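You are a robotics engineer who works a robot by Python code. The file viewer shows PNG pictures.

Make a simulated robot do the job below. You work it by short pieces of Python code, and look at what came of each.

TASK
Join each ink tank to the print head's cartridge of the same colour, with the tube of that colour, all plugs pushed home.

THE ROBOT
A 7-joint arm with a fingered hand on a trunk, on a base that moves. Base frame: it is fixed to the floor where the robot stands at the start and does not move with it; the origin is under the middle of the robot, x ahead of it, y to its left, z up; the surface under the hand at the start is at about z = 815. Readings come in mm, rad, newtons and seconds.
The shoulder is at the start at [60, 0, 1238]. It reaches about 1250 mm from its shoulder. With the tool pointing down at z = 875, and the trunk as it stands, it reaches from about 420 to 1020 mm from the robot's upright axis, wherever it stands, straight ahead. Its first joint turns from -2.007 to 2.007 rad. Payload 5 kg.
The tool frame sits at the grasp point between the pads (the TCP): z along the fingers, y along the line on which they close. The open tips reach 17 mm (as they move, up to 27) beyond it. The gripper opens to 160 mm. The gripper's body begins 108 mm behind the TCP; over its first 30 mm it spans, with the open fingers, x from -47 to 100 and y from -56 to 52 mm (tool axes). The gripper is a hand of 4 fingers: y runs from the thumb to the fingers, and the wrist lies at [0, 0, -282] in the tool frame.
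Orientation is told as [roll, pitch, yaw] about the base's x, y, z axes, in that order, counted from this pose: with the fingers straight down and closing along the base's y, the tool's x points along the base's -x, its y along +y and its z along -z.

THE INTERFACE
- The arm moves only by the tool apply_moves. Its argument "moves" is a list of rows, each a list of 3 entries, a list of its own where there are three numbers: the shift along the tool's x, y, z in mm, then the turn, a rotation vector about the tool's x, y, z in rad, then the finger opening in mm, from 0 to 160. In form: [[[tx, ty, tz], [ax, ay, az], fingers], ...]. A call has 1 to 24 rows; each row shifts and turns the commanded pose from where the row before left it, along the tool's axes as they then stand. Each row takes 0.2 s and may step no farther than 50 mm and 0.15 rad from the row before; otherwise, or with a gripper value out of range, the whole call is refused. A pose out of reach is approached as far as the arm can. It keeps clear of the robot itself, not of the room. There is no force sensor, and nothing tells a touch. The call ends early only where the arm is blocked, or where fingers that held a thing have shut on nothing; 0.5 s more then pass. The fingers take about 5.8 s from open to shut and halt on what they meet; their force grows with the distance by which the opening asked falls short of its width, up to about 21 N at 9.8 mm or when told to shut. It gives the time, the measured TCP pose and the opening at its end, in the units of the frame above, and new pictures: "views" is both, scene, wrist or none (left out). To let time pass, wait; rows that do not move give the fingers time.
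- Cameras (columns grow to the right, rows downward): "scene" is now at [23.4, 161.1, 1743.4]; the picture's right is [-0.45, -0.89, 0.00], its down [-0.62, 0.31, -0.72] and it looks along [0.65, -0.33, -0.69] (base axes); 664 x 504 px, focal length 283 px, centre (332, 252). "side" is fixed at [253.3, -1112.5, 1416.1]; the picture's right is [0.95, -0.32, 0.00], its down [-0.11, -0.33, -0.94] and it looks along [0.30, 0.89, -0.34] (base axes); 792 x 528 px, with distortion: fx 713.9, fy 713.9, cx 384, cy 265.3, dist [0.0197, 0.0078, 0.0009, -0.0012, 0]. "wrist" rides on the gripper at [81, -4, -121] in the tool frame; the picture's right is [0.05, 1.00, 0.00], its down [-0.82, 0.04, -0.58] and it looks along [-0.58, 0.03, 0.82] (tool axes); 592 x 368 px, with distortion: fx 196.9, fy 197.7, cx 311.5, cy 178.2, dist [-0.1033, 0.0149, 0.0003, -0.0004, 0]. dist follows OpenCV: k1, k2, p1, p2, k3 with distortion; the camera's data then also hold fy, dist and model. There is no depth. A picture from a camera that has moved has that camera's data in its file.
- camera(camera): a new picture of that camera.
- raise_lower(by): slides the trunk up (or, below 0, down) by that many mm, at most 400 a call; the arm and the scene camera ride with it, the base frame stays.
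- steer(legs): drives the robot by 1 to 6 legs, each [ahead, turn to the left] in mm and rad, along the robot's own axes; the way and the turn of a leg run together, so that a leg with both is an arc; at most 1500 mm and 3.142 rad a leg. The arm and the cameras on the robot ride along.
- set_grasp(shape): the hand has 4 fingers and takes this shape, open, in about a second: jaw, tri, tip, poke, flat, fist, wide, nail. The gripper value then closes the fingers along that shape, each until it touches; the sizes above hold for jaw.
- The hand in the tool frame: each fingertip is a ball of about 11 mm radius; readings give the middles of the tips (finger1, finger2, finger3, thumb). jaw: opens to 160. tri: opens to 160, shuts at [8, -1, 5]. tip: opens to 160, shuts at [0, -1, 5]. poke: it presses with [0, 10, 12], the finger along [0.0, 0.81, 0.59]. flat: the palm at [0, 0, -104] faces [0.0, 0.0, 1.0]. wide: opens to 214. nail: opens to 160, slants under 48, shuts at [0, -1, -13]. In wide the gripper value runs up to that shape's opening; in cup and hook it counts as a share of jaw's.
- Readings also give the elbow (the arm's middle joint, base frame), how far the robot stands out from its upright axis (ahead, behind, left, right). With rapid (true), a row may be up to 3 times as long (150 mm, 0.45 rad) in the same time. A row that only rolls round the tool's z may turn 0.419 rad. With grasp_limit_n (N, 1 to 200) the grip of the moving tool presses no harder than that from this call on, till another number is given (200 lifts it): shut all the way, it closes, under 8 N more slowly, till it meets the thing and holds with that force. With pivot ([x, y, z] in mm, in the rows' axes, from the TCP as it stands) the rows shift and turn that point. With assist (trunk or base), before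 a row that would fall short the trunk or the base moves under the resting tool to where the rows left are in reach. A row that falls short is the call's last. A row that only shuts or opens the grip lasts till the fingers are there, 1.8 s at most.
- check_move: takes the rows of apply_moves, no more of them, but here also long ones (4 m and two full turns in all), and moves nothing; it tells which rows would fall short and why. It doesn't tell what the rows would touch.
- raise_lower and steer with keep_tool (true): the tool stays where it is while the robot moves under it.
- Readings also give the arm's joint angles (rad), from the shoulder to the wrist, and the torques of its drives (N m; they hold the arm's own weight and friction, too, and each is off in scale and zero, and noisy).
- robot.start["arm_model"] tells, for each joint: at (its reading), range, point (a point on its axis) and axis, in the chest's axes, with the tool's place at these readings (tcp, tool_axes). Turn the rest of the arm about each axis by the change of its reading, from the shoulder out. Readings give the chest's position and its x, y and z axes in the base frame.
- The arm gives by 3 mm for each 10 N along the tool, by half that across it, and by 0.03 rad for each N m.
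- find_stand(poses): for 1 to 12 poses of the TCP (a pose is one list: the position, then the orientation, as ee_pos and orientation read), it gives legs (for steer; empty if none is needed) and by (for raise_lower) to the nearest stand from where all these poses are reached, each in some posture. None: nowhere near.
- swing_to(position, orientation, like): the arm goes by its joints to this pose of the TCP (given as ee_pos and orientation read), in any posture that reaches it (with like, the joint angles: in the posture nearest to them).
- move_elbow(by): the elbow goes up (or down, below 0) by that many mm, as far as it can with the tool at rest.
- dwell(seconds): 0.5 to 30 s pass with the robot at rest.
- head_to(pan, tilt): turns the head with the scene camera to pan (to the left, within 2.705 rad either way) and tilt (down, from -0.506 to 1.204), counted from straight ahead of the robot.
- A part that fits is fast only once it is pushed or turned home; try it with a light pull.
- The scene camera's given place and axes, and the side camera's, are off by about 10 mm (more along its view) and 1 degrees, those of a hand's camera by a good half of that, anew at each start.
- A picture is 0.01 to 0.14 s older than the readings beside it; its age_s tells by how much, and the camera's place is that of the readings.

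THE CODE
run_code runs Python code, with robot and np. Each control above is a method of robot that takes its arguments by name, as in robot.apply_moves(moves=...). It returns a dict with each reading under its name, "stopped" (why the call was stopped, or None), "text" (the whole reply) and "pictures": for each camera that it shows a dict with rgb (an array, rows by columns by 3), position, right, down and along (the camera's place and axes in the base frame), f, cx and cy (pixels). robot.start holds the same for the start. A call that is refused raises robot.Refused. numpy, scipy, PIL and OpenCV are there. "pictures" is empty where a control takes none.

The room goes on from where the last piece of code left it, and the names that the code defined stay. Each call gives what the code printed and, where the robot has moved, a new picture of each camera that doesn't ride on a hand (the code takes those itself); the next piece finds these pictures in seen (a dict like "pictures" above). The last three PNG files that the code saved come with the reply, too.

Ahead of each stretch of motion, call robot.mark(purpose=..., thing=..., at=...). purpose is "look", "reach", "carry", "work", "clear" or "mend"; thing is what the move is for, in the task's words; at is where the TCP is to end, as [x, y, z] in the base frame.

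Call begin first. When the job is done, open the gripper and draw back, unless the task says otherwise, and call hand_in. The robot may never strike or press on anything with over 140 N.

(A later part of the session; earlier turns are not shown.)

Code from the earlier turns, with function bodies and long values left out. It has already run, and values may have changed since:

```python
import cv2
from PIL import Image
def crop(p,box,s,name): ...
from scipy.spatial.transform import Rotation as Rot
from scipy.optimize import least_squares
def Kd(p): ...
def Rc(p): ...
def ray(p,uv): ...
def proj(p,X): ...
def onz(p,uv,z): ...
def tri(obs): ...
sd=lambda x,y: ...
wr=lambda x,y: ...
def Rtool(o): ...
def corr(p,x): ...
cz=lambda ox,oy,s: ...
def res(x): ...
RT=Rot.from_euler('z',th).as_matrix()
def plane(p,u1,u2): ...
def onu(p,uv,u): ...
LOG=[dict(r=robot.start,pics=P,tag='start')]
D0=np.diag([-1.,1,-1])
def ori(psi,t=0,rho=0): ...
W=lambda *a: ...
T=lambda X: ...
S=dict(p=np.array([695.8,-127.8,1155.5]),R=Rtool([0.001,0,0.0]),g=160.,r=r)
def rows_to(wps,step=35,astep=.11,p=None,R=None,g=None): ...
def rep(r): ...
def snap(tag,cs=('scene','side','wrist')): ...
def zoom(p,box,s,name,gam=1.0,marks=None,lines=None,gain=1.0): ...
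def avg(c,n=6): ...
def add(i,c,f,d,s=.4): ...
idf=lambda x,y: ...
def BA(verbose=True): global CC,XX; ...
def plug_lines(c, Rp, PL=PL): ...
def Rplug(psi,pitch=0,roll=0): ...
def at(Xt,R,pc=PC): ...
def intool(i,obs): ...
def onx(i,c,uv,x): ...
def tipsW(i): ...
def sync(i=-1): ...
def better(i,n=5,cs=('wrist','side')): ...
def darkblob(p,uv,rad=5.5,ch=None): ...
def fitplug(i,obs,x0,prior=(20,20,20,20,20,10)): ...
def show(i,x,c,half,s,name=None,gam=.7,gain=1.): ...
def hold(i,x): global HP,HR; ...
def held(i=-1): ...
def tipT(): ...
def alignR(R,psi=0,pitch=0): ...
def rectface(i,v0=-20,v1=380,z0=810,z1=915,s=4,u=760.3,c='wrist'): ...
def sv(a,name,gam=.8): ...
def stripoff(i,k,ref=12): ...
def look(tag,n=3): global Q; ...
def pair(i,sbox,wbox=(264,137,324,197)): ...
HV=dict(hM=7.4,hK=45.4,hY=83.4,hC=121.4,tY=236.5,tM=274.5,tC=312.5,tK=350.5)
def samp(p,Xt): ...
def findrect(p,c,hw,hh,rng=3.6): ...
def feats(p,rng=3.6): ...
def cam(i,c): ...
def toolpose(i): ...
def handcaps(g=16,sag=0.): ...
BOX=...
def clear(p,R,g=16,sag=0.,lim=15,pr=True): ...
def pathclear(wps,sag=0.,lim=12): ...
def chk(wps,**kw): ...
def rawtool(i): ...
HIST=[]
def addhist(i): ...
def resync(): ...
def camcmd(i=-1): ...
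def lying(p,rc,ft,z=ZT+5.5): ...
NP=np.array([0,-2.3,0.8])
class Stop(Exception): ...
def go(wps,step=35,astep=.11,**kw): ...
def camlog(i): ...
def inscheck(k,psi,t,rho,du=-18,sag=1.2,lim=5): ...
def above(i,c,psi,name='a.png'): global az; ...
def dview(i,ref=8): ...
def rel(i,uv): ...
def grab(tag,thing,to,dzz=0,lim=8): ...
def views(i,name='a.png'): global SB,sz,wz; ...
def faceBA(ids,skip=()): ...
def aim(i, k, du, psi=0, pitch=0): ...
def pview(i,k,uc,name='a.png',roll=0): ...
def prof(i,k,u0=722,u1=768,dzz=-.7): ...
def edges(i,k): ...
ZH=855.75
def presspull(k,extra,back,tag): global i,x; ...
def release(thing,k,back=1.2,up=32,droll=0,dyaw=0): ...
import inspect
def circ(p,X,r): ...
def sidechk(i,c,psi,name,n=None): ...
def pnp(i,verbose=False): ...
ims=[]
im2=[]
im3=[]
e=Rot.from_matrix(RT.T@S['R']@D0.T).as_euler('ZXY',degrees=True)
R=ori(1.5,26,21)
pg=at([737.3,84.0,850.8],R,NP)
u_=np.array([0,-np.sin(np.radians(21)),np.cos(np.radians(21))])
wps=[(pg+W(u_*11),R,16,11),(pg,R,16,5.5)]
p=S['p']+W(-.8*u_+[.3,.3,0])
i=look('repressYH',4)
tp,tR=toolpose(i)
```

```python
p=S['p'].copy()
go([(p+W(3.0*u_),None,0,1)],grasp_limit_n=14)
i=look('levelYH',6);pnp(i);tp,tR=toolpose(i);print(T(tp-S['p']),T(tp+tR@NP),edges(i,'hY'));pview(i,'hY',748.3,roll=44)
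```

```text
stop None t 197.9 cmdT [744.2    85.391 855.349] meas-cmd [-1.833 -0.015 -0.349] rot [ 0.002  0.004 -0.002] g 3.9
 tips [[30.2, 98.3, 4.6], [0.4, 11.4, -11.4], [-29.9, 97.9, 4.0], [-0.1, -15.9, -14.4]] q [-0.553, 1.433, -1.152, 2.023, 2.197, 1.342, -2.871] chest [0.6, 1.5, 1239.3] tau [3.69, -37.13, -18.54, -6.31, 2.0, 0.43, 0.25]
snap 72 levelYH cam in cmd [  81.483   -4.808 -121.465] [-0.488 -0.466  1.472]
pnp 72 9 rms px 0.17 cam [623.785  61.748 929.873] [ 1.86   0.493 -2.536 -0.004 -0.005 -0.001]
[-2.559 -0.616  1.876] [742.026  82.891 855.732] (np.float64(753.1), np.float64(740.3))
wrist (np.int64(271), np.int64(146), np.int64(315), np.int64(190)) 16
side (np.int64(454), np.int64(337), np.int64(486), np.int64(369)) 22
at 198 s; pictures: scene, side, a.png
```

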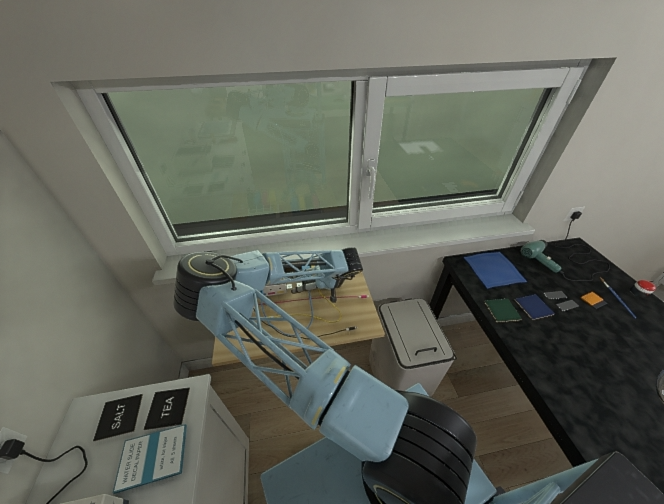

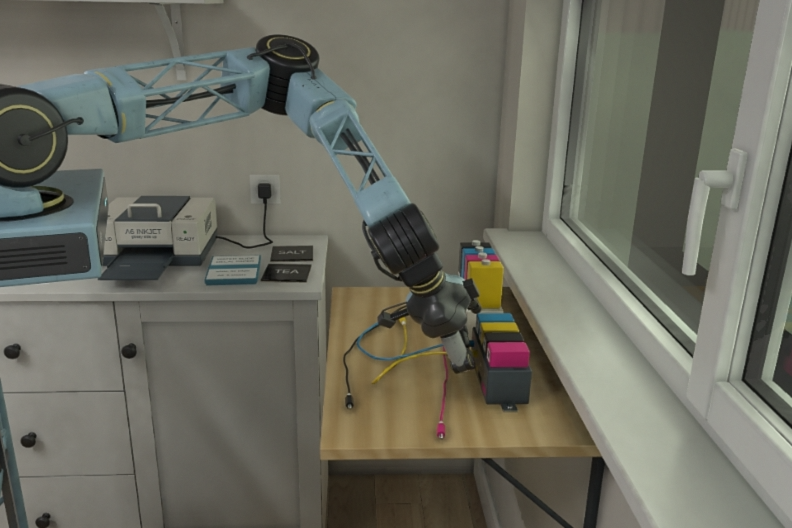

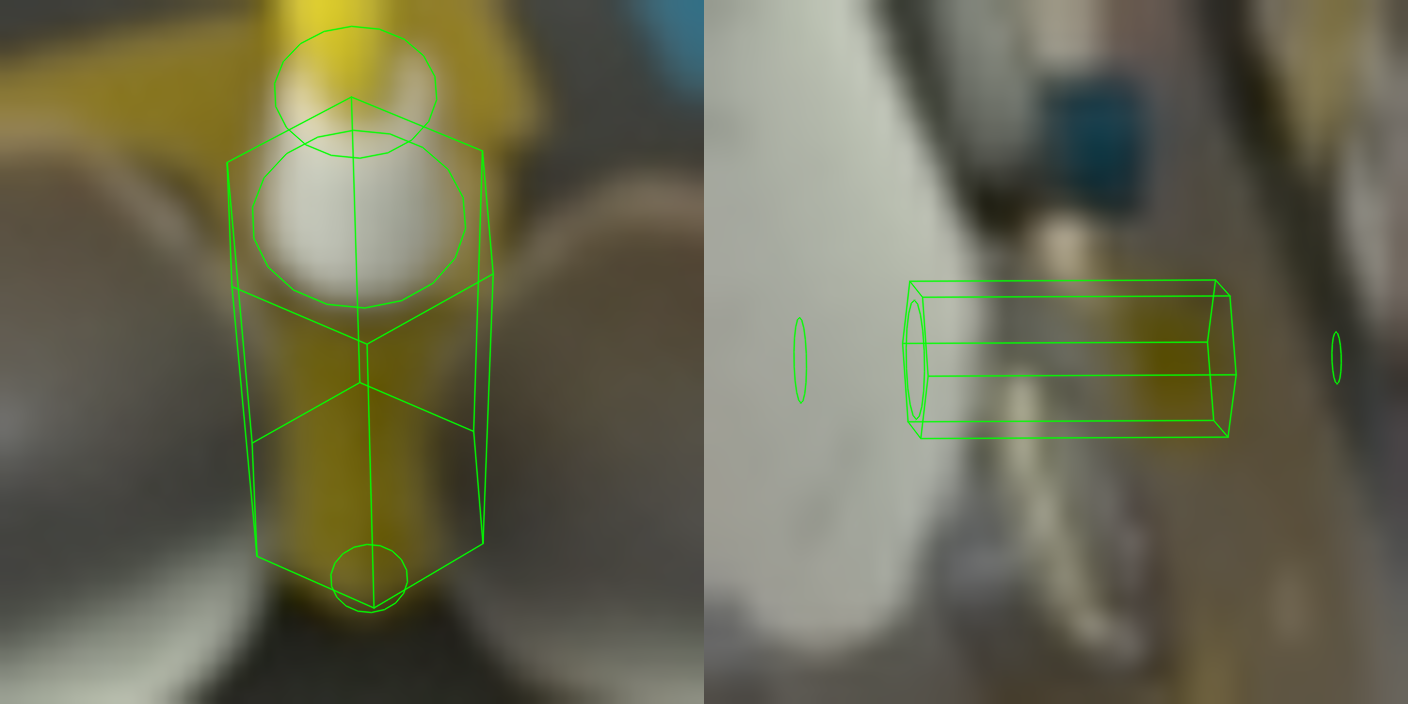

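```python
p=S['p'].copy()
go([(p+W(2,0,0),None,0,1),(p+W(2,0,0),None,0),(p+W(-2.4,0,0),None,0,2.5)],grasp_limit_n=14)
i=look('neutralYH',3);pnp(i);tp,tR=toolpose(i);print(T(tp-S['p']));pview(i,'hY',748.3,'b.png',roll=44)
release('yellow tube plug','hY',back=.3,droll=1)
i=look('relYH2',8);pnp(i);print(edges(i,'hY'),edges(i,'hC'));pview(i,'hY',748.3,roll=44)
```

```text
stop None t 199.0 cmdT [741.8    85.391 855.349] meas-cmd [0.951 0.096 0.551] rot [ 0.003  0.003 -0.003] g 3.6
 tips [[30.2, 98.3, 4.6], [0.0, 12.4, -11.2], [-29.9, 97.9, 4.0], [-0.1, -15.9, -14.4]] q [-0.557, 1.44, -1.159, 2.023, 2.201, 1.349, -2.864] chest [1.1, -0.9, 1236.8] tau [1.82, -33.88, -14.64, -1.65, -0.44, 0.97, 0.19]
snap 73 neutralYH cam in cmd [  77.577   -5.291 -120.719] [-0.491 -0.468  1.469]
pnp 73 10 rms px 0.21 cam [624.652  62.08  929.634] [ 2.524 -0.92  -2.333 -0.004 -0.008  0.001]
[ 0.96  -0.649  1.931]
wrist (np.int64(271), np.int64(145), np.int64(315), np.int64(189)) 16
side (np.int64(454), np.int64(337), np.int64(486), np.int64(369)) 22
[742.  85. 855.] {}
[742.  85. 856.] {}
[732.  73. 885.] {}
stop None t 202.2 cmdT [732.1    73.063 884.925] meas-cmd [-1.992  0.341  0.375] rot [ 0.002 -0.003 -0.002] g 15.7
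 tips [[30.7, 120.9, -11.3], [-0.2, 18.6, -11.0], [-29.8, 122.4, -12.0], [-1.0, -20.5, -13.5]] q [-0.546, 1.398, -1.187, 2.07, 2.164, 1.393, -2.889] chest [0.6, -1.0, 1236.8] tau [4.81, -34.79, -16.31, -4.54, 0.77, 0.69, 0.25]
snap 74 relYH2 cam in cmd [  81.295   -4.793 -121.643] [-0.495 -0.469  1.471]
pnp 74 11 rms px 0.17 cam [613.333  47.477 957.272] [ 0.505 -0.268 -0.399 -0.002  0.001 -0.001]
(np.float64(760.3), np.float64(737.6)) (np.float64(752.0), np.float64(736.1))
wrist (np.int64(274), np.int64(122), np.int64(318), np.int64(166)) 16
side (np.int64(454), np.int64(337), np.int64(486), np.int64(369)) 22
at 202 s; pictures: scene, side, b.png, a.png
```

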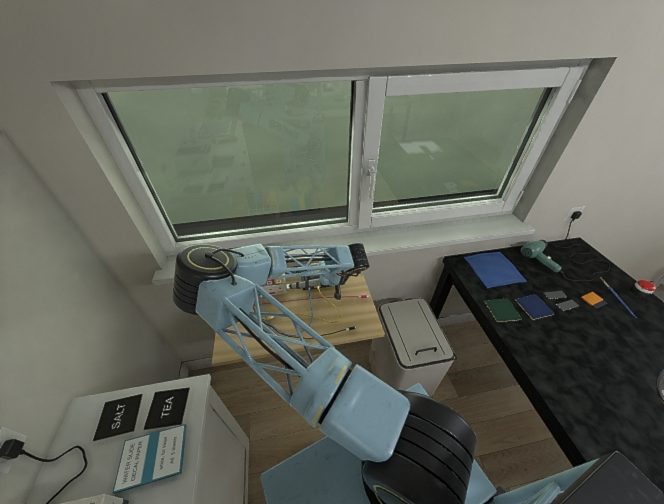

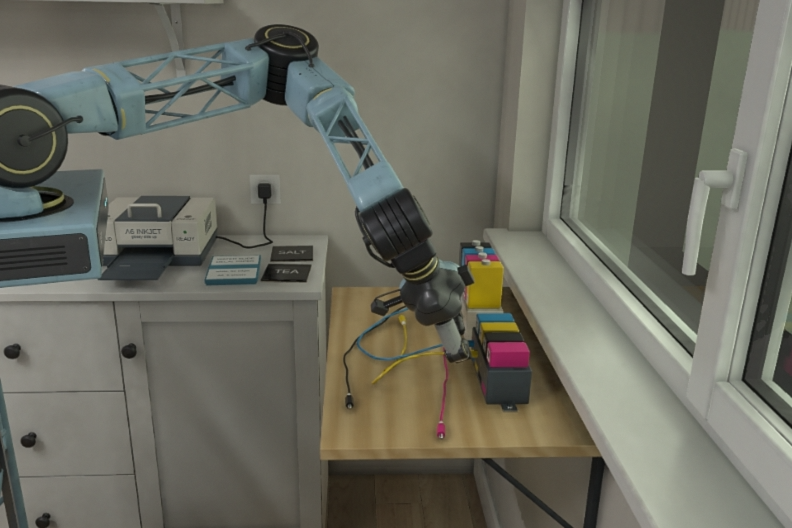

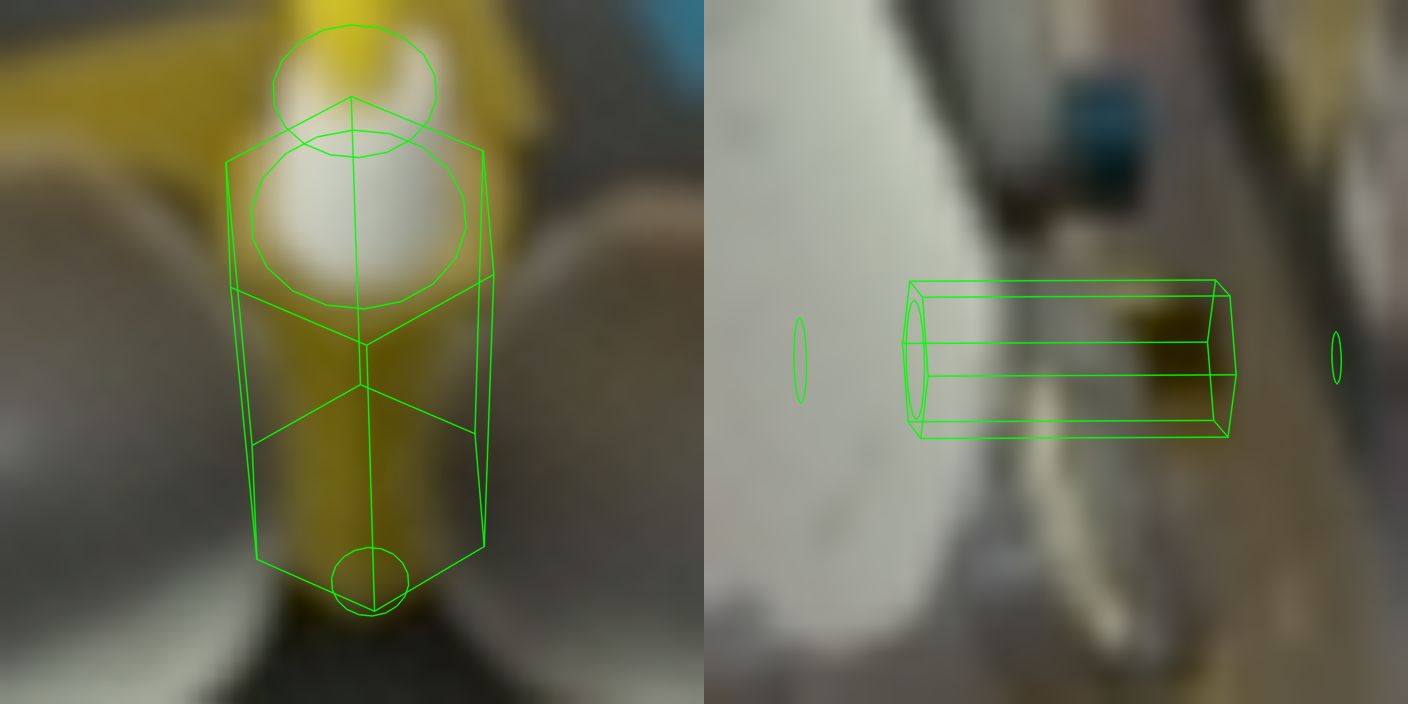

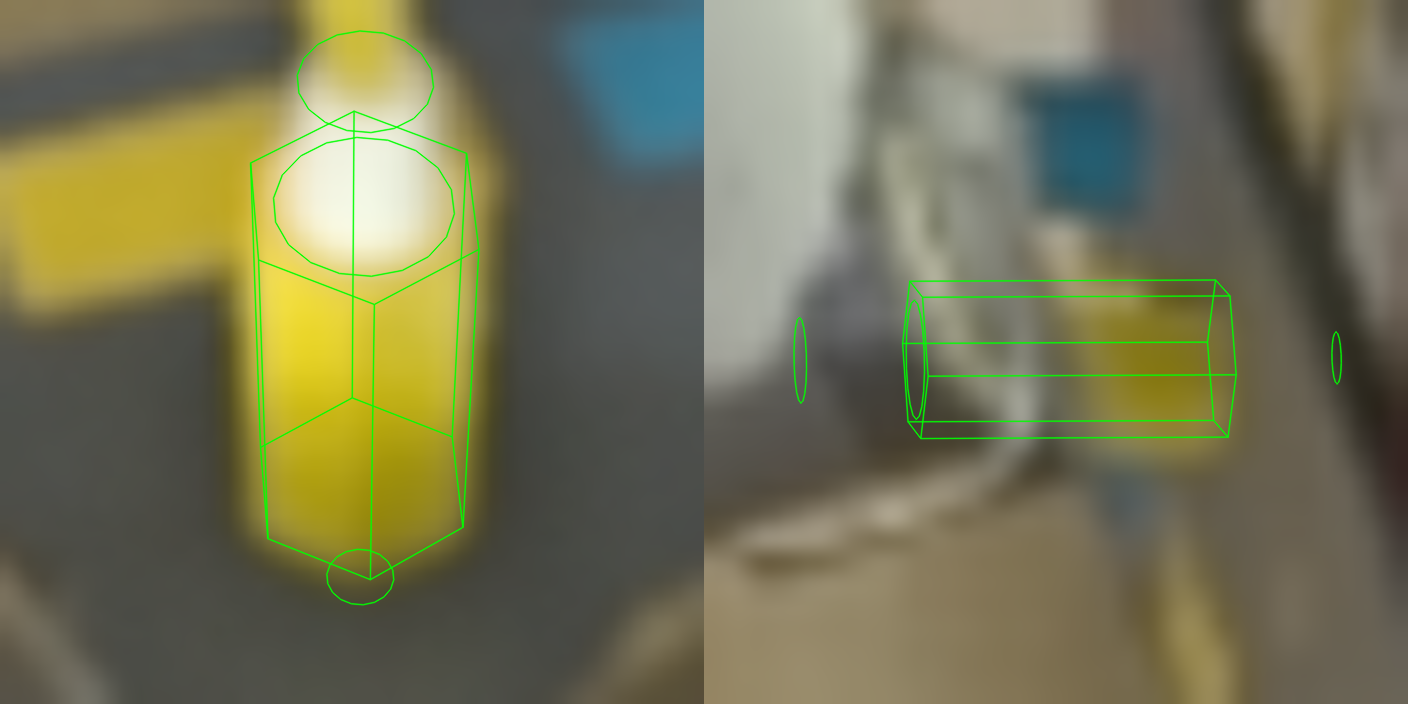

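```python
BOX['hYp']=([727,76,849.5],[760,89,862.5])
ps=cam(i,'side')
def topview(p,name,z=818,u0=490,u1=780,v0=-140,v1=420,s=2):
    us=np.arange(u1,u0,-1/s);vs=np.arange(v1,v0,-1/s);X=np.zeros((len(us),len(vs),3));X[...,0]=us[:,None];X[...,1]=vs[None];X[...,2]=z
    uv=proj(p,X.reshape(-1,3)@RT.T).reshape(len(us),len(vs),2).astype(np.float32)
    a=cv2.remap(np.clip(p['rgb'].astype(np.float32)*1.3,0,255).astype(np.uint8),uv[...,0],uv[...,1],cv2.INTER_CUBIC)
    for u in range(500,u1,50):
        for v in range(-100,v1,50):
            q=(int((v1-v)*s),int((u1-u)*s));cv2.circle(a,q,2,(0,255,0),-1)
            if v==400: cv2.putText(a,str(u),(0,q[1]),0,.45,(255,255,255))
            if u==500: cv2.putText(a,str(v),(q[0]-12,q[1]+14),0,.45,(255,255,255))
    Image.fromarray(a).save(name)
topview(ps,'a.png',821)
zoom(ps,(380,300,430,350),16,'b.png',.8,gain=1.2)
print(S['r']['text']);print([(j['at'],j['range']) for j in robot.start['arm_model']['joints']] if 'joints' in robot.start['arm_model'] else robot.start['arm_model'])
```

```text
time_s: 202.2
ee_pos: [721.8, -132.1, 885.3]
orientation: [0.425, -0.422, -0.439]
gripper_width: 15.7
shape: nail
fingertips: [[30.7, 120.9, -11.3], [-0.2, 18.6, -11.0], [-29.8, 122.4, -12.0], [-1.0, -20.5, -13.5]]
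joint angles: [-0.546, 1.398, -1.187, 2.07, 2.164, 1.393, -2.889]
joint torques: [4.81, -34.79, -16.31, -4.54, 0.77, 0.69, 0.25]
elbow: [506.7, 223.8, 1310.0]
joints allow a turn about the tool's z of: [6.283, -0.349]
trunk travel left (down, up): [-593.0, 397.0]
robot x, y, heading: [1.3, 0.4, 0.0]
stands out: [786.0, 310.0, 350.0, 350.0]
chest position: [0.6, -1.0, 1236.8]
chest axes: [[1.0, 0.0, 0.0], [0.0, 1.0, 0.0], [0.0, 0.0, 1.0]]
head pan, tilt: [-0.468, 0.763]
{'at': [0.48573, 0.4585, 0.3735, 1.76243, -0.19757, 0.95731, -1.60413], 'range': [[-1.95477, 1.95477], [-0.31416, 2.70526], [-2.56563, 2.56563], [0.03491, 2.56563], [-2.86234, 2.86234], [-2.00713, 2.00713], [-3.00197, 3.00197]], 'point': [[59.9, 0.0, -99.9], [59.9, 0.0, 0.1], [118.5, -30.9, 134.4], [294.5, -106.1, 429.9], [439.1, -119.3, 379.7], [695.3, -127.6, 199.5], [695.3, -127.6, 129.5]], 'axis': [[0.0001, 0.0, -1.0], [0.4669, 0.8843, 0.0], [0.3913, -0.2066, 0.8968], [0.1454, 0.9761, 0.1615], [0.8175, -0.0266, -0.5753], [0.0332, 0.9994, 0.001], [0.0005, 0.001, -1.0]], 'slides': [False, False, False, False, False, False, False], 'tcp': [695.4, -127.4, -82.2], 'tool_axes': [[-1.0, -0.0001, -0.0005], [-0.0001, 1.0, 0.001], [0.0005, 0.001, -1.0]]}
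at 202 s; pictures: a.png, b.png
```

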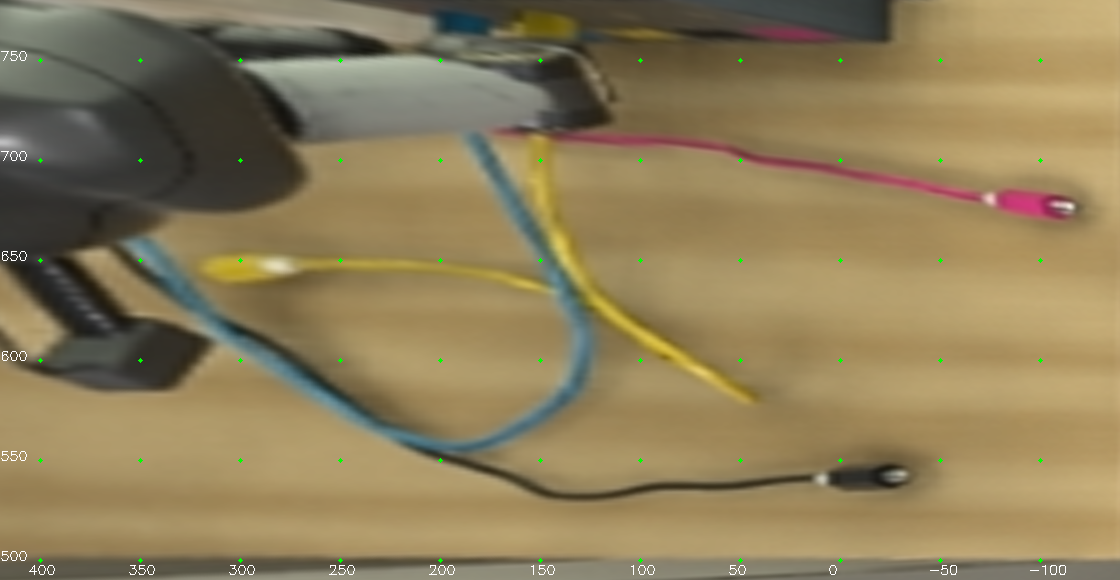

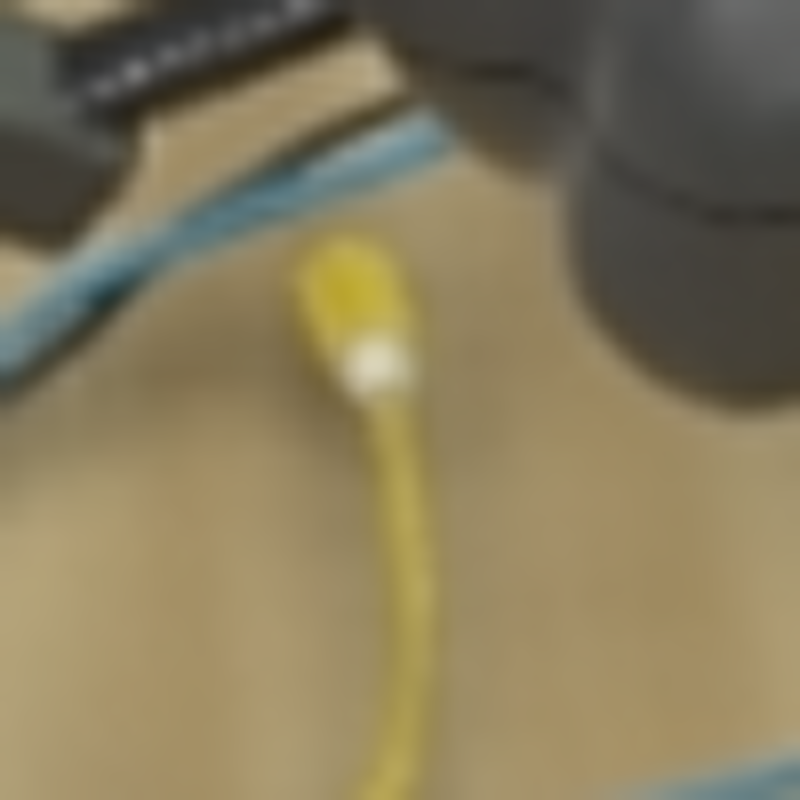

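```python
for j in (3,12,23,32,37,41,46,50,54,60,64,65,74):
    l=LOG[j];print(j,l['tag'],T(l['p']).round(),Rot.from_matrix(RT.T@l['R']@D0.T).as_euler('ZXY',degrees=True).round(),l['r']['joint angles'],l['r']['elbow'])
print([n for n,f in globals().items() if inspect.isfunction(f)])
f_=cz(380,300,16);print(T(onz(ps,f_(375,362),821)),T(onz(ps,f_(340,240),826.5)),T(onz(ps,f_(388,395),821)))
c=np.array([646,291,821.]);psi=94;d=np.array([np.cos(np.radians(psi)),np.sin(np.radians(psi)),0]);R=ori(psi,30,5.5)
wps=[(at([670,130,915],ori(25,26,15),NP),ori(25,26,15),16),(at([650,230,895],ori(75,29,8),NP),ori(75,29,8),16),(at(c-14*d+[0,0,30],R,NP),R,16)]
pathclear(wps);chk(wps)
```

```text
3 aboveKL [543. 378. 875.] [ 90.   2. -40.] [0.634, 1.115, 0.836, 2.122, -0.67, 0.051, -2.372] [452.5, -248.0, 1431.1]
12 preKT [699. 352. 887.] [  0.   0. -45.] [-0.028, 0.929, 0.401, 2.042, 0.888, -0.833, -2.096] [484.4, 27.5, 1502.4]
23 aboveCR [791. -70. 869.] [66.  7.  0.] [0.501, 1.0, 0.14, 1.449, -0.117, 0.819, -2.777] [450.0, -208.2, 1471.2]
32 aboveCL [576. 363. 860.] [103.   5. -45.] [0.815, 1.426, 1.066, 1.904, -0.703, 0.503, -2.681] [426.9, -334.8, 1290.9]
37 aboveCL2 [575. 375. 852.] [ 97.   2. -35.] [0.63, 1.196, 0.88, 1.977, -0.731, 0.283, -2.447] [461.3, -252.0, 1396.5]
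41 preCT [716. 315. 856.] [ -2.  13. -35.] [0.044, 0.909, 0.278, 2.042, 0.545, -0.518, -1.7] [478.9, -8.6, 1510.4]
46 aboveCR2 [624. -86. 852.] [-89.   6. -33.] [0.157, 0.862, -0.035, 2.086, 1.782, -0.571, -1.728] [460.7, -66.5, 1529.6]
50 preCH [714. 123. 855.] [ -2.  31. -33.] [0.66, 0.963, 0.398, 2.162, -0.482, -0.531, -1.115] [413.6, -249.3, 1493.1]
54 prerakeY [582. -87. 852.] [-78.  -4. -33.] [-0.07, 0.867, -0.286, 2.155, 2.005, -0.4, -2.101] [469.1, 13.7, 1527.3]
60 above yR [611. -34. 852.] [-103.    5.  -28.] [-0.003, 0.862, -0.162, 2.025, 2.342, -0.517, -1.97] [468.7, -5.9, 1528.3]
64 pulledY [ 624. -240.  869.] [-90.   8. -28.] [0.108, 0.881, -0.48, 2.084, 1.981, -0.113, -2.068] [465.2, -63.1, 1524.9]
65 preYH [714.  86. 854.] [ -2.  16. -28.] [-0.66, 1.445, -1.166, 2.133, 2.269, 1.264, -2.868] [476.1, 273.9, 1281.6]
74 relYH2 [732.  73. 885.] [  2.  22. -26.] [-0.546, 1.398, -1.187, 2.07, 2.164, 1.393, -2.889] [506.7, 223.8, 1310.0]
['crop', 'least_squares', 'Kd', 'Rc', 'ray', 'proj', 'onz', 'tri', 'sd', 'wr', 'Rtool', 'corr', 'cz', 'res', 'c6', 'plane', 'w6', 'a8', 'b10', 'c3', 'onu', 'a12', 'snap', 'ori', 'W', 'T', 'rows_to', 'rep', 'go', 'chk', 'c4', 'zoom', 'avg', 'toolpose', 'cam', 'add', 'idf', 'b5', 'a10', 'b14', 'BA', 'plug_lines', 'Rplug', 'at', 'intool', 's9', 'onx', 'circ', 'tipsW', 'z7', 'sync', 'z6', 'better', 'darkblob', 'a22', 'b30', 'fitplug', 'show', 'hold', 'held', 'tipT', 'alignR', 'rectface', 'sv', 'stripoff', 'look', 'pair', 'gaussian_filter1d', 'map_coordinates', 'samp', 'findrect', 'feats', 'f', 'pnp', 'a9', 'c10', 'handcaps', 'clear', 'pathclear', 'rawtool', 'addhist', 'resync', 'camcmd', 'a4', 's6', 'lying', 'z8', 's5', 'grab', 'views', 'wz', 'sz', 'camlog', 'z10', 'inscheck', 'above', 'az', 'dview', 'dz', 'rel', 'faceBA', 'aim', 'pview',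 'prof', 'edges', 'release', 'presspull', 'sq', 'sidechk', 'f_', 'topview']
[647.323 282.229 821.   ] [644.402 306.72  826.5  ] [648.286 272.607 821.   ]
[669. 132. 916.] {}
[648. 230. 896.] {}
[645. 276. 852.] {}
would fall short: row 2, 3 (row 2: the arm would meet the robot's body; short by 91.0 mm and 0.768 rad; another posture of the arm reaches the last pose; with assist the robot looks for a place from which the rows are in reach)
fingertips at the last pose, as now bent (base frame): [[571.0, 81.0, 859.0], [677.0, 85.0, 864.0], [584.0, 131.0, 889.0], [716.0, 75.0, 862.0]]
at 202 s; pictures: scene, side
```

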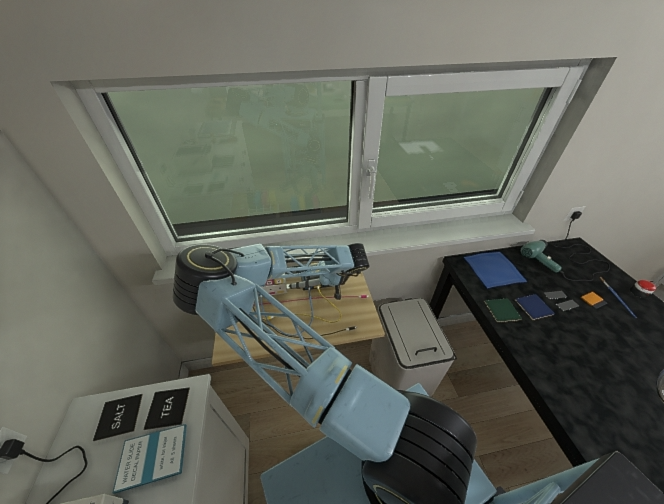

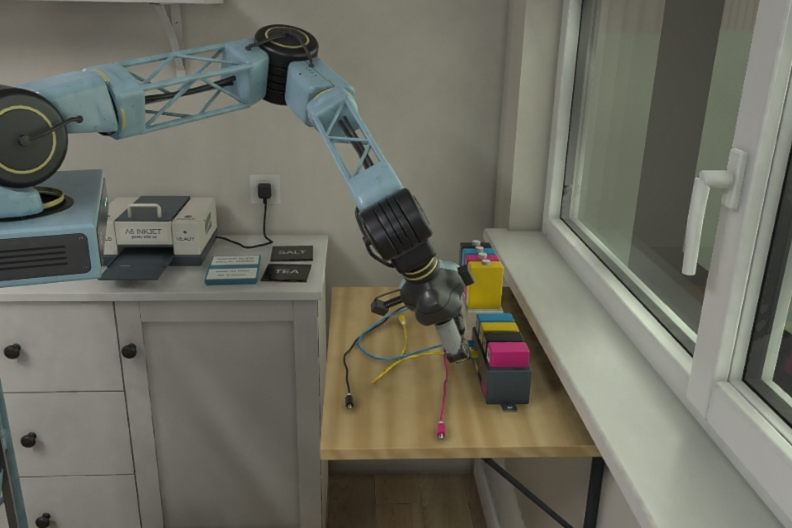

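```python
AM=robot.start['arm_model']
def fk(q,chest=None,allp=False):
    chest=np.array(S['r']['chest position'] if chest is None else chest)
    G=np.eye(3);t=np.zeros(3);pts=[]
    for a0,pt,ax,qq in zip(AM['at'],AM['point'],AM['axis'],q):
        pt=np.array(pt);ax=np.array(ax);ax/=np.linalg.norm(ax);pts.append(G@pt+t+chest)
        Rj=Rot.from_rotvec(ax*(qq-a0)).as_matrix();t=G@(pt-Rj@pt)+t;G=G@Rj
    p=G@np.array(AM['tcp'])+t+chest;R=G@np.array(AM['tool_axes']).T
    return (p,R,pts) if allp else (p,R)
q0=np.array(S['r']['joint angles']);p_,R_=fk(q0);print(p_-S['p'],Rot.from_matrix(R_@S['R'].T).as_rotvec())
RG=np.array(AM['range'])
def ik(p,R,like):
    like=np.clip(like,RG[:,0]+.02,RG[:,1]-.02)
    def rs(q):
        a,b=fk(q);return np.r_[(a-p),Rot.from_matrix(b@R.T).as_rotvec()*300,(q-like)*.3]
    so=least_squares(rs,like,bounds=(RG[:,0],RG[:,1]));return so.x,np.abs(so.fun[:6]).max()
def swingsim(pa,Ra,qa,pb,Rb,like):
    qa,e=ik(pa,Ra,qa);qb,e2=ik(pb,Rb,np.array(like));print(qa,qb,round(e,2),round(e2,2))
    for s in np.linspace(0,1,11):
        p,R,pts=fk(qa+(qb-qa)*s,allp=True);o=clear(p,R,16,0,150,False);k=min(o,key=o.get) if o else None
        print(round(s,1),T(p).round(),Rot.from_matrix(RT.T@R@D0.T).as_euler('ZXY',degrees=True).round(),k,o.get(k),'wrist',T(pts[5]).round())
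c=np.array([646,293.5,821.]);psi=96;d=np.array([np.cos(np.radians(psi)),np.sin(np.radians(psi)),0]);R=ori(psi,30,5.5)
swingsim(S['p']+W(-50,0,40),S['R'],q0,at(c-14*d+[0,0,80],R,NP),R,[0.63,1.196,0.88,1.977,-0.731,0.283,-2.447])
```

```text
[-1.025 -1.258 -0.354] [ 0.002 -0.003 -0.005]
[-0.608  1.338 -1.243  2.208  2.113  1.441 -2.935] [ 0.786  1.161  0.976  1.86  -0.638  0.597 -2.567] 0.0 0.0
0.0 [682.  73. 925.] [  2.  22. -26.] tanks:f30 70.2 wrist [ 561.  -25. 1160.]
0.1 [581.  65. 820.] [-6. 23. -3.] table:th1 -9.7 wrist [ 555.  -44. 1079.]
0.2 [478.  80. 763.] [-10.  25.  17.] table:f30 -6.9 wrist [ 542.  -44. 1008.]
0.3 [393. 106. 744.] [-8. 29. 33.] table:palm -5.7 wrist [529. -28. 951.]
0.4 [336. 132. 746.] [-3. 36. 43.] table:wrist 17.8 wrist [522.   3. 913.]
0.5 [310. 156. 754.] [ 8. 45. 45.] kR:wrist 14.5 wrist [526.  42. 895.]
0.6 [317. 179. 761.] [28. 53. 33.] table:wrist 10.9 wrist [542.  84. 901.]
0.7 [357. 205. 768.] [57. 54.  9.] table:palm -12.3 wrist [570. 120. 931.]
0.8 [429. 234. 784.] [ 81.  44. -12.] table:th2 -26.1 wrist [607. 145. 982.]
0.9 [529. 262. 824.] [ 92.  26. -24.] table:th1 -9.6 wrist [ 647.  153. 1055.]
1.0 [645. 279. 902.] [ 96.   5. -30.] tanks:th2 30.0 wrist [ 683.  141. 1145.]
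at 202 s; pictures: none, as the robot has not moved
```

```python
def chk2(wps,**kw):
    rows,_,_,_=rows_to([w[:3] for w in wps],step=700,astep=2,**kw);return robot.check_move(moves=rows)['text'].split('\n')[0][:150]
def simq(wps,n=12):
    q=np.array(S['r']['joint angles']);p,R=S['p'],S['R']
    for wp in wps:
        rv=Rot.from_matrix(R.T@wp[1]).as_rotvec();em=0
        for s in np.linspace(0,1,n+1)[1:]:
            q,e=ik(p+(wp[0]-p)*s,R@Rot.from_rotvec(rv*s).as_matrix(),q+np.array([0,0,-.1*q[2],0,0,0,0]));em=max(e,em)
        print('   ',q.round(2),round(em,1));p,R=wp[0],wp[1]
def wp(X,a,g=16,st=None):
    R_=ori(*a);return (at(X,R_,NP),R_,g)+((st,) if st else ())
fin=(at(c-14*d+[0,0,30],R,NP),R,16)
for a1,a2,a3 in [((0,26,-15),(20,45,-15),(70,40,0)),((0,20,-20),(30,40,-30),(70,40,-10)),((0,45,0),(30,50,0),(70,40,0)),((-20,26,-10),(10,42,-10),(70,40,0)),((0,30,-25),(40,38,-25),(75,35,-10))]:
    wps=[wp([690,90,950],a1),wp([670,150,950],a2),wp([650,230,905],a3),fin]
    print(a1,a2,a3,chk2(wps));simq(wps)
```

```text
(0, 26, -15) (20, 45, -15) (70, 40, 0) would fall short: row 2, 3, 4 (row 2: the arm would meet the robot's body; short by 14.0 mm and 0.122 rad; another posture of the arm reaches the last
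    [-0.87  1.1  -1.13  2.16  1.72  0.5  -2.74] 0.0
    [-1.16  1.89 -1.48  2.39  2.57  1.32 -3.  ] 0.0
    [-0.97  2.29 -1.75  2.17  2.86  2.01 -3.  ] 53.4
    [-0.92  2.45 -2.    1.92  2.86  2.01 -3.  ] 92.9
(0, 20, -20) (30, 40, -30) (70, 40, -10) would fall short: row 2, 3, 4 (row 2: the arm would meet the robot's body; short by 24.0 mm and 0.279 rad; another posture of the arm reaches the last
    [-0.92  1.2  -1.21  2.08  1.4   0.6  -2.41] 0.0
    [-1.23  2.17 -1.59  2.39  2.55  1.36 -3.  ] 0.0
    [-0.98  2.37 -1.84  2.22  2.86  2.01 -3.  ] 46.3
    [-0.92  2.45 -2.    1.92  2.86  2.01 -3.  ] 92.9
(0, 45, 0) (30, 50, 0) (70, 40, 0) would fall short: row 2, 3, 4 (row 2: the arm would meet the robot's body; short by 27.0 mm and 0.244 rad; another posture of the arm reaches the last
    [-0.96  1.48 -1.3   2.36  2.51  1.08 -3.  ] 0.0
    [-0.95  1.98 -1.49  2.38  2.81  1.78 -3.  ] 0.0
    [-0.97  2.29 -1.75  2.17  2.86  2.01 -3.  ] 53.4
    [-0.92  2.45 -2.    1.92  2.86  2.01 -3.  ] 92.9
(-20, 26, -10) (10, 42, -10) (70, 40, 0) would fall short: row 3, 4 (row 3: the arm would meet the robot's body; short by 79.0 mm and 0.908 rad; another posture of the arm reaches the last po
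    [-0.89  1.13 -1.16  2.09  1.42  0.54 -2.09] 0.0
    [-1.13  1.58 -1.37  2.36  2.4   1.05 -3.  ] 0.0
    [-0.97  2.29 -1.75  2.17  2.86  2.01 -3.  ] 53.4
    [-0.92  2.45 -2.    1.92  2.86  2.01 -3.  ] 92.9
(0, 30, -25) (40, 38, -25) (75, 35, -10) would fall short: row 2, 3, 4 (row 2: the arm would meet the robot's body; short by 35.0 mm and 0.436 rad; another posture of the arm reaches the last
    [-0.96  1.16 -1.12  2.17  1.75  0.34 -2.74] 0.0
    [-1.07  2.31 -1.73  2.39  2.7   1.68 -3.  ] 0.0
    [-0.96  2.43 -1.91  2.2   2.86  2.01 -3.  ] 52.7
    [-0.92  2.45 -2.    1.92  2.86  2.01 -3.  ] 92.9
at 202 s; pictures: scene, side
```

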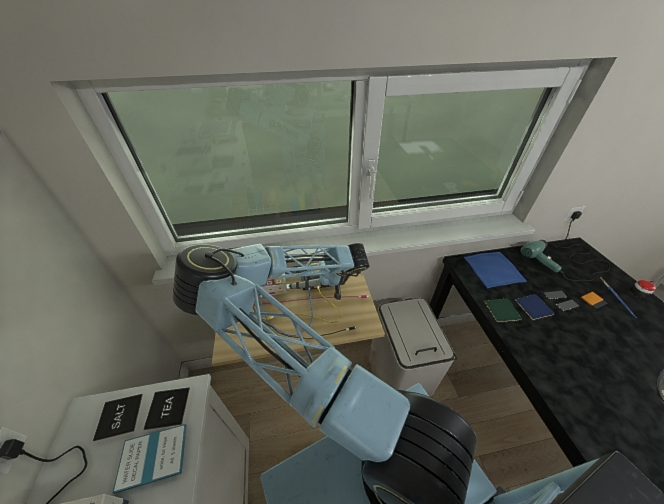

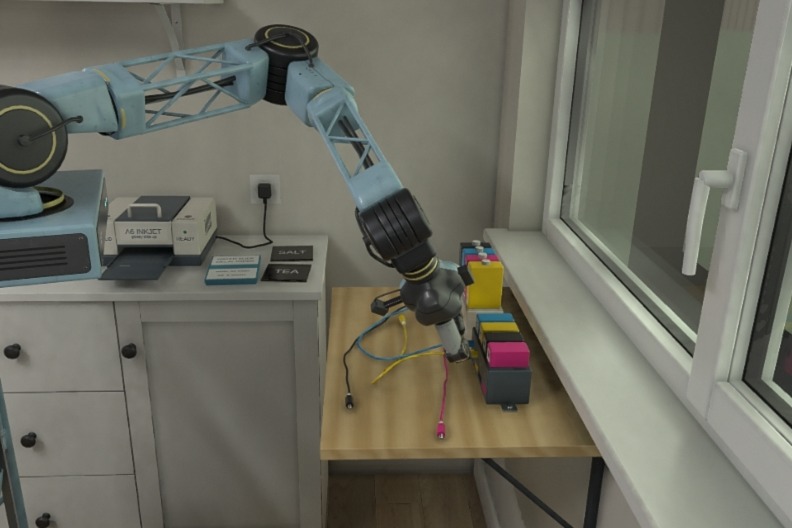

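```python
pa_=S['p']+W(-35,0,35);qa,_=ik(pa_,S['R'],q0)
pb_=at(c-22*d+[-5,0,85],R,NP);qb,_=ik(pb_,R,np.array([0.63,1.196,0.88,1.977,-0.731,0.283,-2.447]))
def pathq(qs,n=8): return [qs[j]+(qs[j+1]-qs[j])*s for j in range(len(qs)-1) for s in np.linspace(0,1,n,endpoint=False)]+[qs[-1]]
def cost(z,nm):
    qs=[qa]+[z[7*j:7*j+7] for j in range(nm)]+[z[-7:]];P_=[fk(q) for q in pathq(qs)];r=[]
    for (p0_,R0_),(p1_,R1_) in zip(P_[:-1],P_[1:]): r+=list((p1_-p0_)/20)+list(Rot.from_matrix(R1_@R0_.T).as_rotvec()*10)
    r+=[max(0,915-p_[2])/4 for p_,_ in P_[1:-2]]
    a,b=P_[-1];r+=list((a-pb_)*2)+list(Rot.from_matrix(b@R.T).as_rotvec()*600)
    return np.array(r)
z0=np.r_[[0.05,0.85,0,2.1,0.7,0.3,-2.6],qb]
so=least_squares(cost,z0,args=(1,),bounds=(np.tile(RG[:,0]+.15,2),np.tile(RG[:,1]-.15,2)),max_nfev=40);qm=so.x[:7];qb2=so.x[7:];print(qa,qm,qb2)
for q in pathq([qa,qm,qb2],6):
    p_,R_,pts=fk(q,allp=True);o=clear(p_,R_,16,0,150,False);k_=min(o,key=o.get) if o else None
    print(T(p_).round(),Rot.from_matrix(RT.T@R_@D0.T).as_euler('ZXY',degrees=True).round(),k_,o.get(k_),'elbow',pts[3].round())
```

```text
[-0.593  1.347 -1.236  2.17   2.116  1.428 -2.916] [-0.198  0.206 -0.336  2.408  1.345  0.364 -2.852] [ 0.695  1.029  0.806  1.877 -0.287  0.524 -2.852]
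[697.  73. 920.] [  2.  22. -26.] tanks:f30 57.3 elbow [ 489.  239. 1334.]
[664.  78. 912.] [ -5.  24. -19.] tanks:f30 69.6 elbow [ 482.  200. 1419.]
[631. 101. 919.] [ -8.  25. -14.] tanks:f30 87.1 elbow [ 457.  157. 1499.]
[604. 130. 944.] [ -7.  26. -12.] table:th1 112.2 elbow [ 415.  114. 1572.]
[584. 156. 985.] [ -1.  25. -13.] None None elbow [ 357.   73. 1634.]
[ 572.  174. 1038.] [  7.  22. -18.] None None elbow [ 286.   39. 1683.]
[ 568.  183. 1102.] [ 15.  16. -26.] None None elbow [ 202.   13. 1717.]
[ 567.  202. 1046.] [ 30.  11. -20.] None None elbow [ 269.    3. 1693.]
[562. 218. 994.] [ 45.  12. -16.] None None elbow [ 328.  -26. 1660.]
[560. 234. 950.] [ 60.  14. -15.] table:th1 128.1 elbow [ 376.  -71. 1620.]
[568. 250. 920.] [ 75.  15. -18.] table:th1 96.4 elbow [ 409. -128. 1574.]
[594. 265. 905.] [ 87.  13. -24.] tanks:th2 80.3 elbow [ 424. -193. 1523.]
[641. 271. 907.] [ 96.   6. -30.] tanks:th2 34.1 elbow [ 421. -261. 1469.]
at 202 s; pictures: none, as the robot has not moved
```

```python
def rpy(R_): 
    o=Rot.from_matrix(R_@D0.T).as_euler('xyz');assert np.allclose(Rtool(o),R_,atol=2e-3);return [float(a) for a in o]
def swing(p_,R_,like):
    R_=Rot.from_matrix(R_).as_matrix()
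    r=robot.swing_to(position=[float(a) for a in p_],orientation=rpy(R_),like=[float(a) for a in like])
    S.update(p=np.array(p_),R=R_,r=r);HIST.clear();rep(r)
    if r['stopped']: S.update(p=np.array(r['ee_pos']),R=Rtool(r['orientation']));raise Stop(r['stopped'])
robot.mark(purpose='reach',thing='yellow tube far plug',at=list(at(c-9.8*d+[0,0,-3.4],R,NP)))
go([(pa_,None,16,20)])
swing(*fk(qm),qm)
print(np.array(S['r']['joint angles'])-qm)
if np.abs(np.array(S['r']['joint angles'])-qm).max()<.15:
    swing(pb_,R,qb2)
    i=look('swungYL',2);addhist(i);resync()
    zoom(LOG[i]['pics']['wrist'],(0,0,592,368),2,'b.png',.8,gain=1.2);above(i,c,psi)
```

```text
stop None t 203.3 cmdT [697.1    73.063 919.925] meas-cmd [-1.563 -0.693 -1.325] rot [ 0.    -0.001 -0.005] g 15.7
 tips [[30.7, 120.9, -11.3], [-0.2, 18.6, -11.0], [-29.8, 122.4, -12.0], [-1.0, -20.5, -13.5]] q [-0.592, 1.354, -1.236, 2.173, 2.126, 1.435, -2.918] chest [-0.1, -0.5, 1238.1] tau [3.56, -34.41, -16.97, -5.22, 0.81, 0.76, 0.39]
stop None t 209.4 cmdT [ 566.836  183.053 1102.831] meas-cmd [-0.288  0.382  0.169] rot [ 0.002 -0.001 -0.003] g 15.7
 tips [[30.7, 120.9, -11.3], [-0.2, 18.6, -11.0], [-29.8, 122.4, -12.0], [-1.0, -20.5, -13.5]] q [-0.169, 0.202, -0.305, 2.41, 1.346, 0.358, -2.854] chest [-0.3, -0.5, 1237.9] tau [4.47, -21.58, -0.15, -14.75, 0.21, 0.34, 0.36]
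[ 0.029 -0.004  0.031  0.002  0.001 -0.006 -0.002]
stop None t 214.0 cmdT [641.131 270.99  906.91 ] meas-cmd [-0.703 -0.638 -1.01 ] rot [ 0.    -0.002  0.001] g 15.7
 tips [[30.7, 120.9, -11.3], [-0.2, 18.6, -11.0], [-29.8, 122.4, -12.0], [-1.0, -20.5, -13.5]] q [0.702, 1.033, 0.812, 1.876, -0.3, 0.525, -2.845] chest [0.1, -0.4, 1235.7] tau [2.78, -36.18, 13.33, -10.05, 0.51, -0.11, 0.26]
snap 75 swungYL cam in cmd [  82.267   -4.362 -121.169] [-0.49  -0.465  1.465]
resync [-0.298 -0.942 -0.874] [-0.001 -0.002  0.002] rms 0.26
at 214 s; pictures: scene, side, b.png, a.png
```

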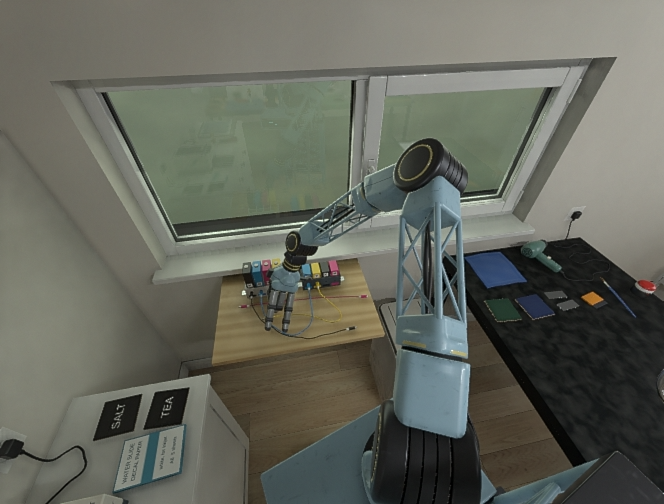

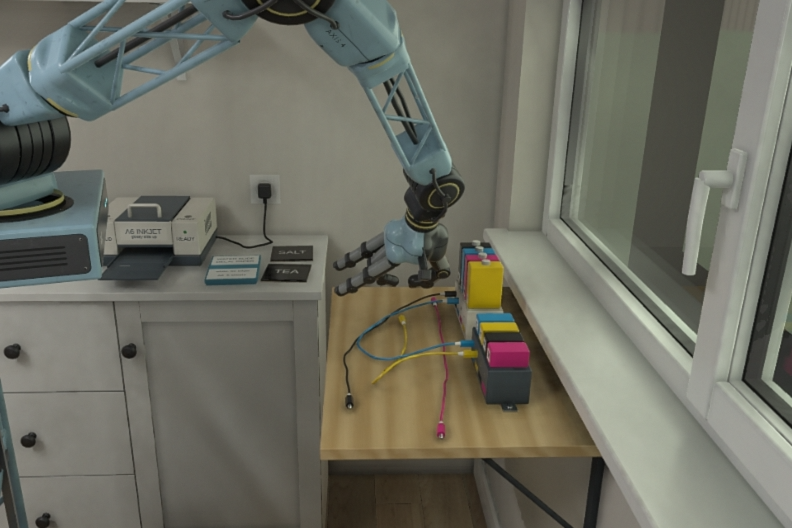

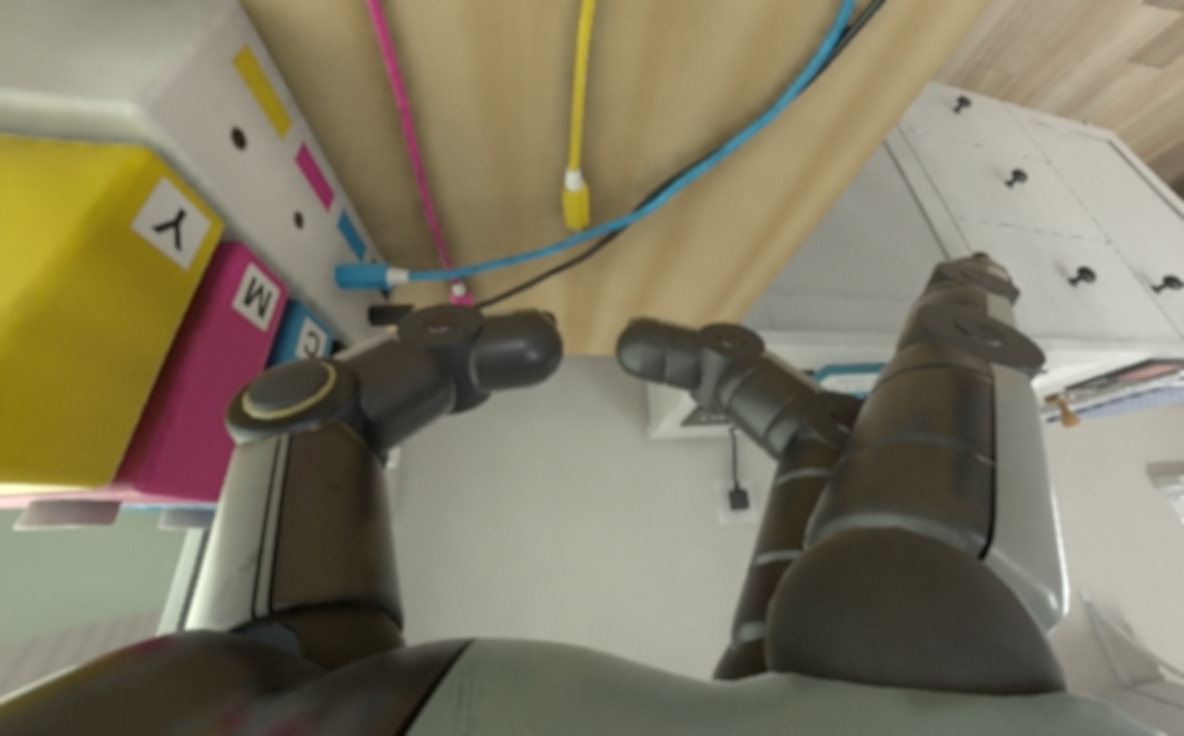

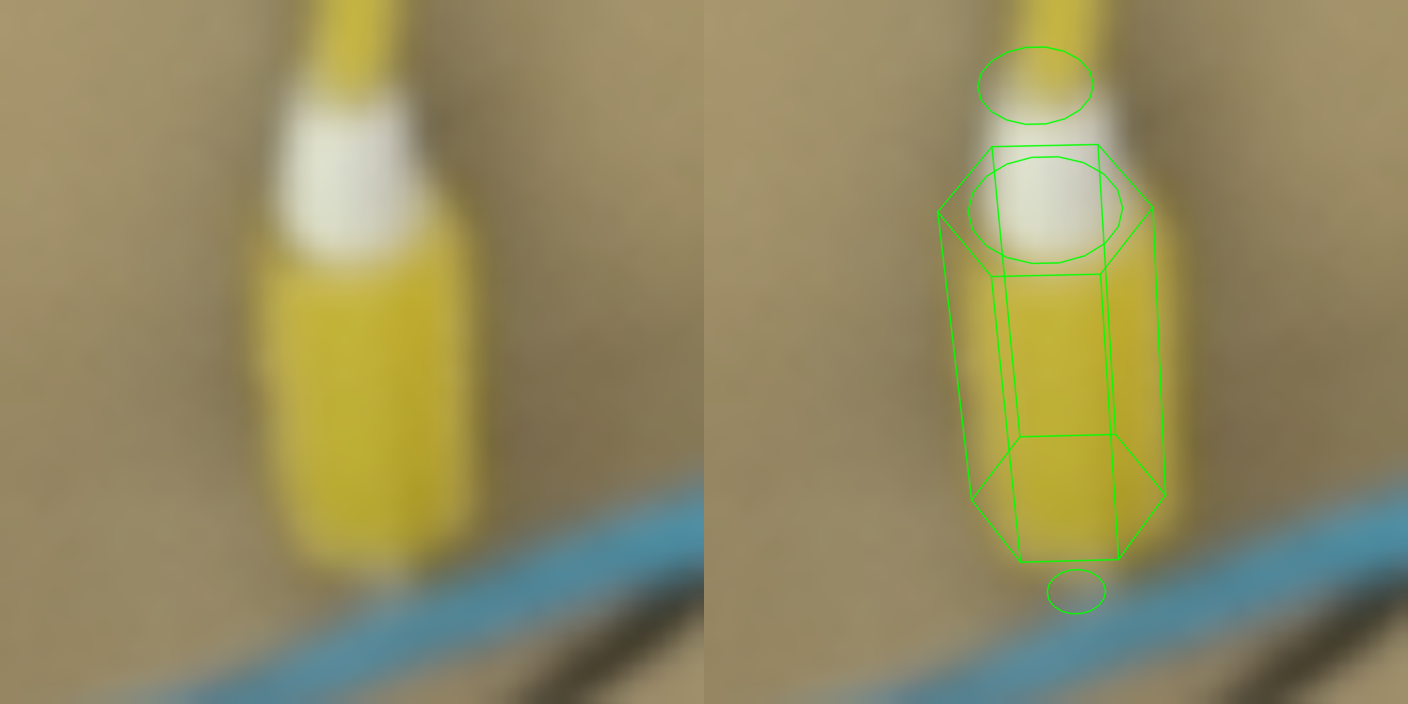

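```python
zoom(cam(i,'side'),(300,270,520,460),5,'c.png',.8,gain=1.2);print([edges(i,kk) for kk in ('tK','tC','hC','hY')])
pA=camcmd(i);uvA=az(355,212);c,psi,d=lying(pA,uvA,az(373,570))
R=ori(psi+8,33,5.5)
wps=[(at(c-14*d+[0,0,28],R,NP),R,16,19)];pathclear(wps,0,15);print(chk2(wps+[(at(c-9.8*d+[0,0,-3.4],R,NP),R,16),wp([640,250,850],(104,33,6)),wp([575,390,820],(104,33,3))]))
go(wps);i=look('above YL',2);addhist(i);resync();above(i,c,psi)
```

```text
[(np.float64(760.4), np.float64(736.5)), (np.float64(760.1), np.float64(736.2)), (np.float64(760.2), np.float64(736.4)), (np.float64(760.5), np.float64(735.1))]
lying [645.332 293.999 821.   ] 95.16235558080794 24.707565650248544
[645. 279. 850.] {}
every row is in reach
stop None t 215.1 cmdT [644.524 279.125 849.888] meas-cmd [-1.335  0.768  1.912] rot [ 0.004  0.004 -0.002] g 15.7
 tips [[30.7, 120.9, -11.3], [-0.2, 18.6, -11.0], [-29.8, 122.4, -12.0], [-1.0, -20.5, -13.5]] q [0.756, 1.26, 0.918, 1.775, -0.55, 0.625, -2.817] chest [0.4, -0.4, 1238.4] tau [3.34, -37.49, 16.53, -7.51, 0.42, -0.01, 0.06]
snap 76 above YL cam in cmd [  81.627   -4.302 -121.197] [-0.496 -0.471  1.47 ]
resync [-0.305  0.209  0.625] [ 0.002  0.002 -0.001] rms 0.56
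at 215 s; pictures: scene, side, c.png, a.png
```

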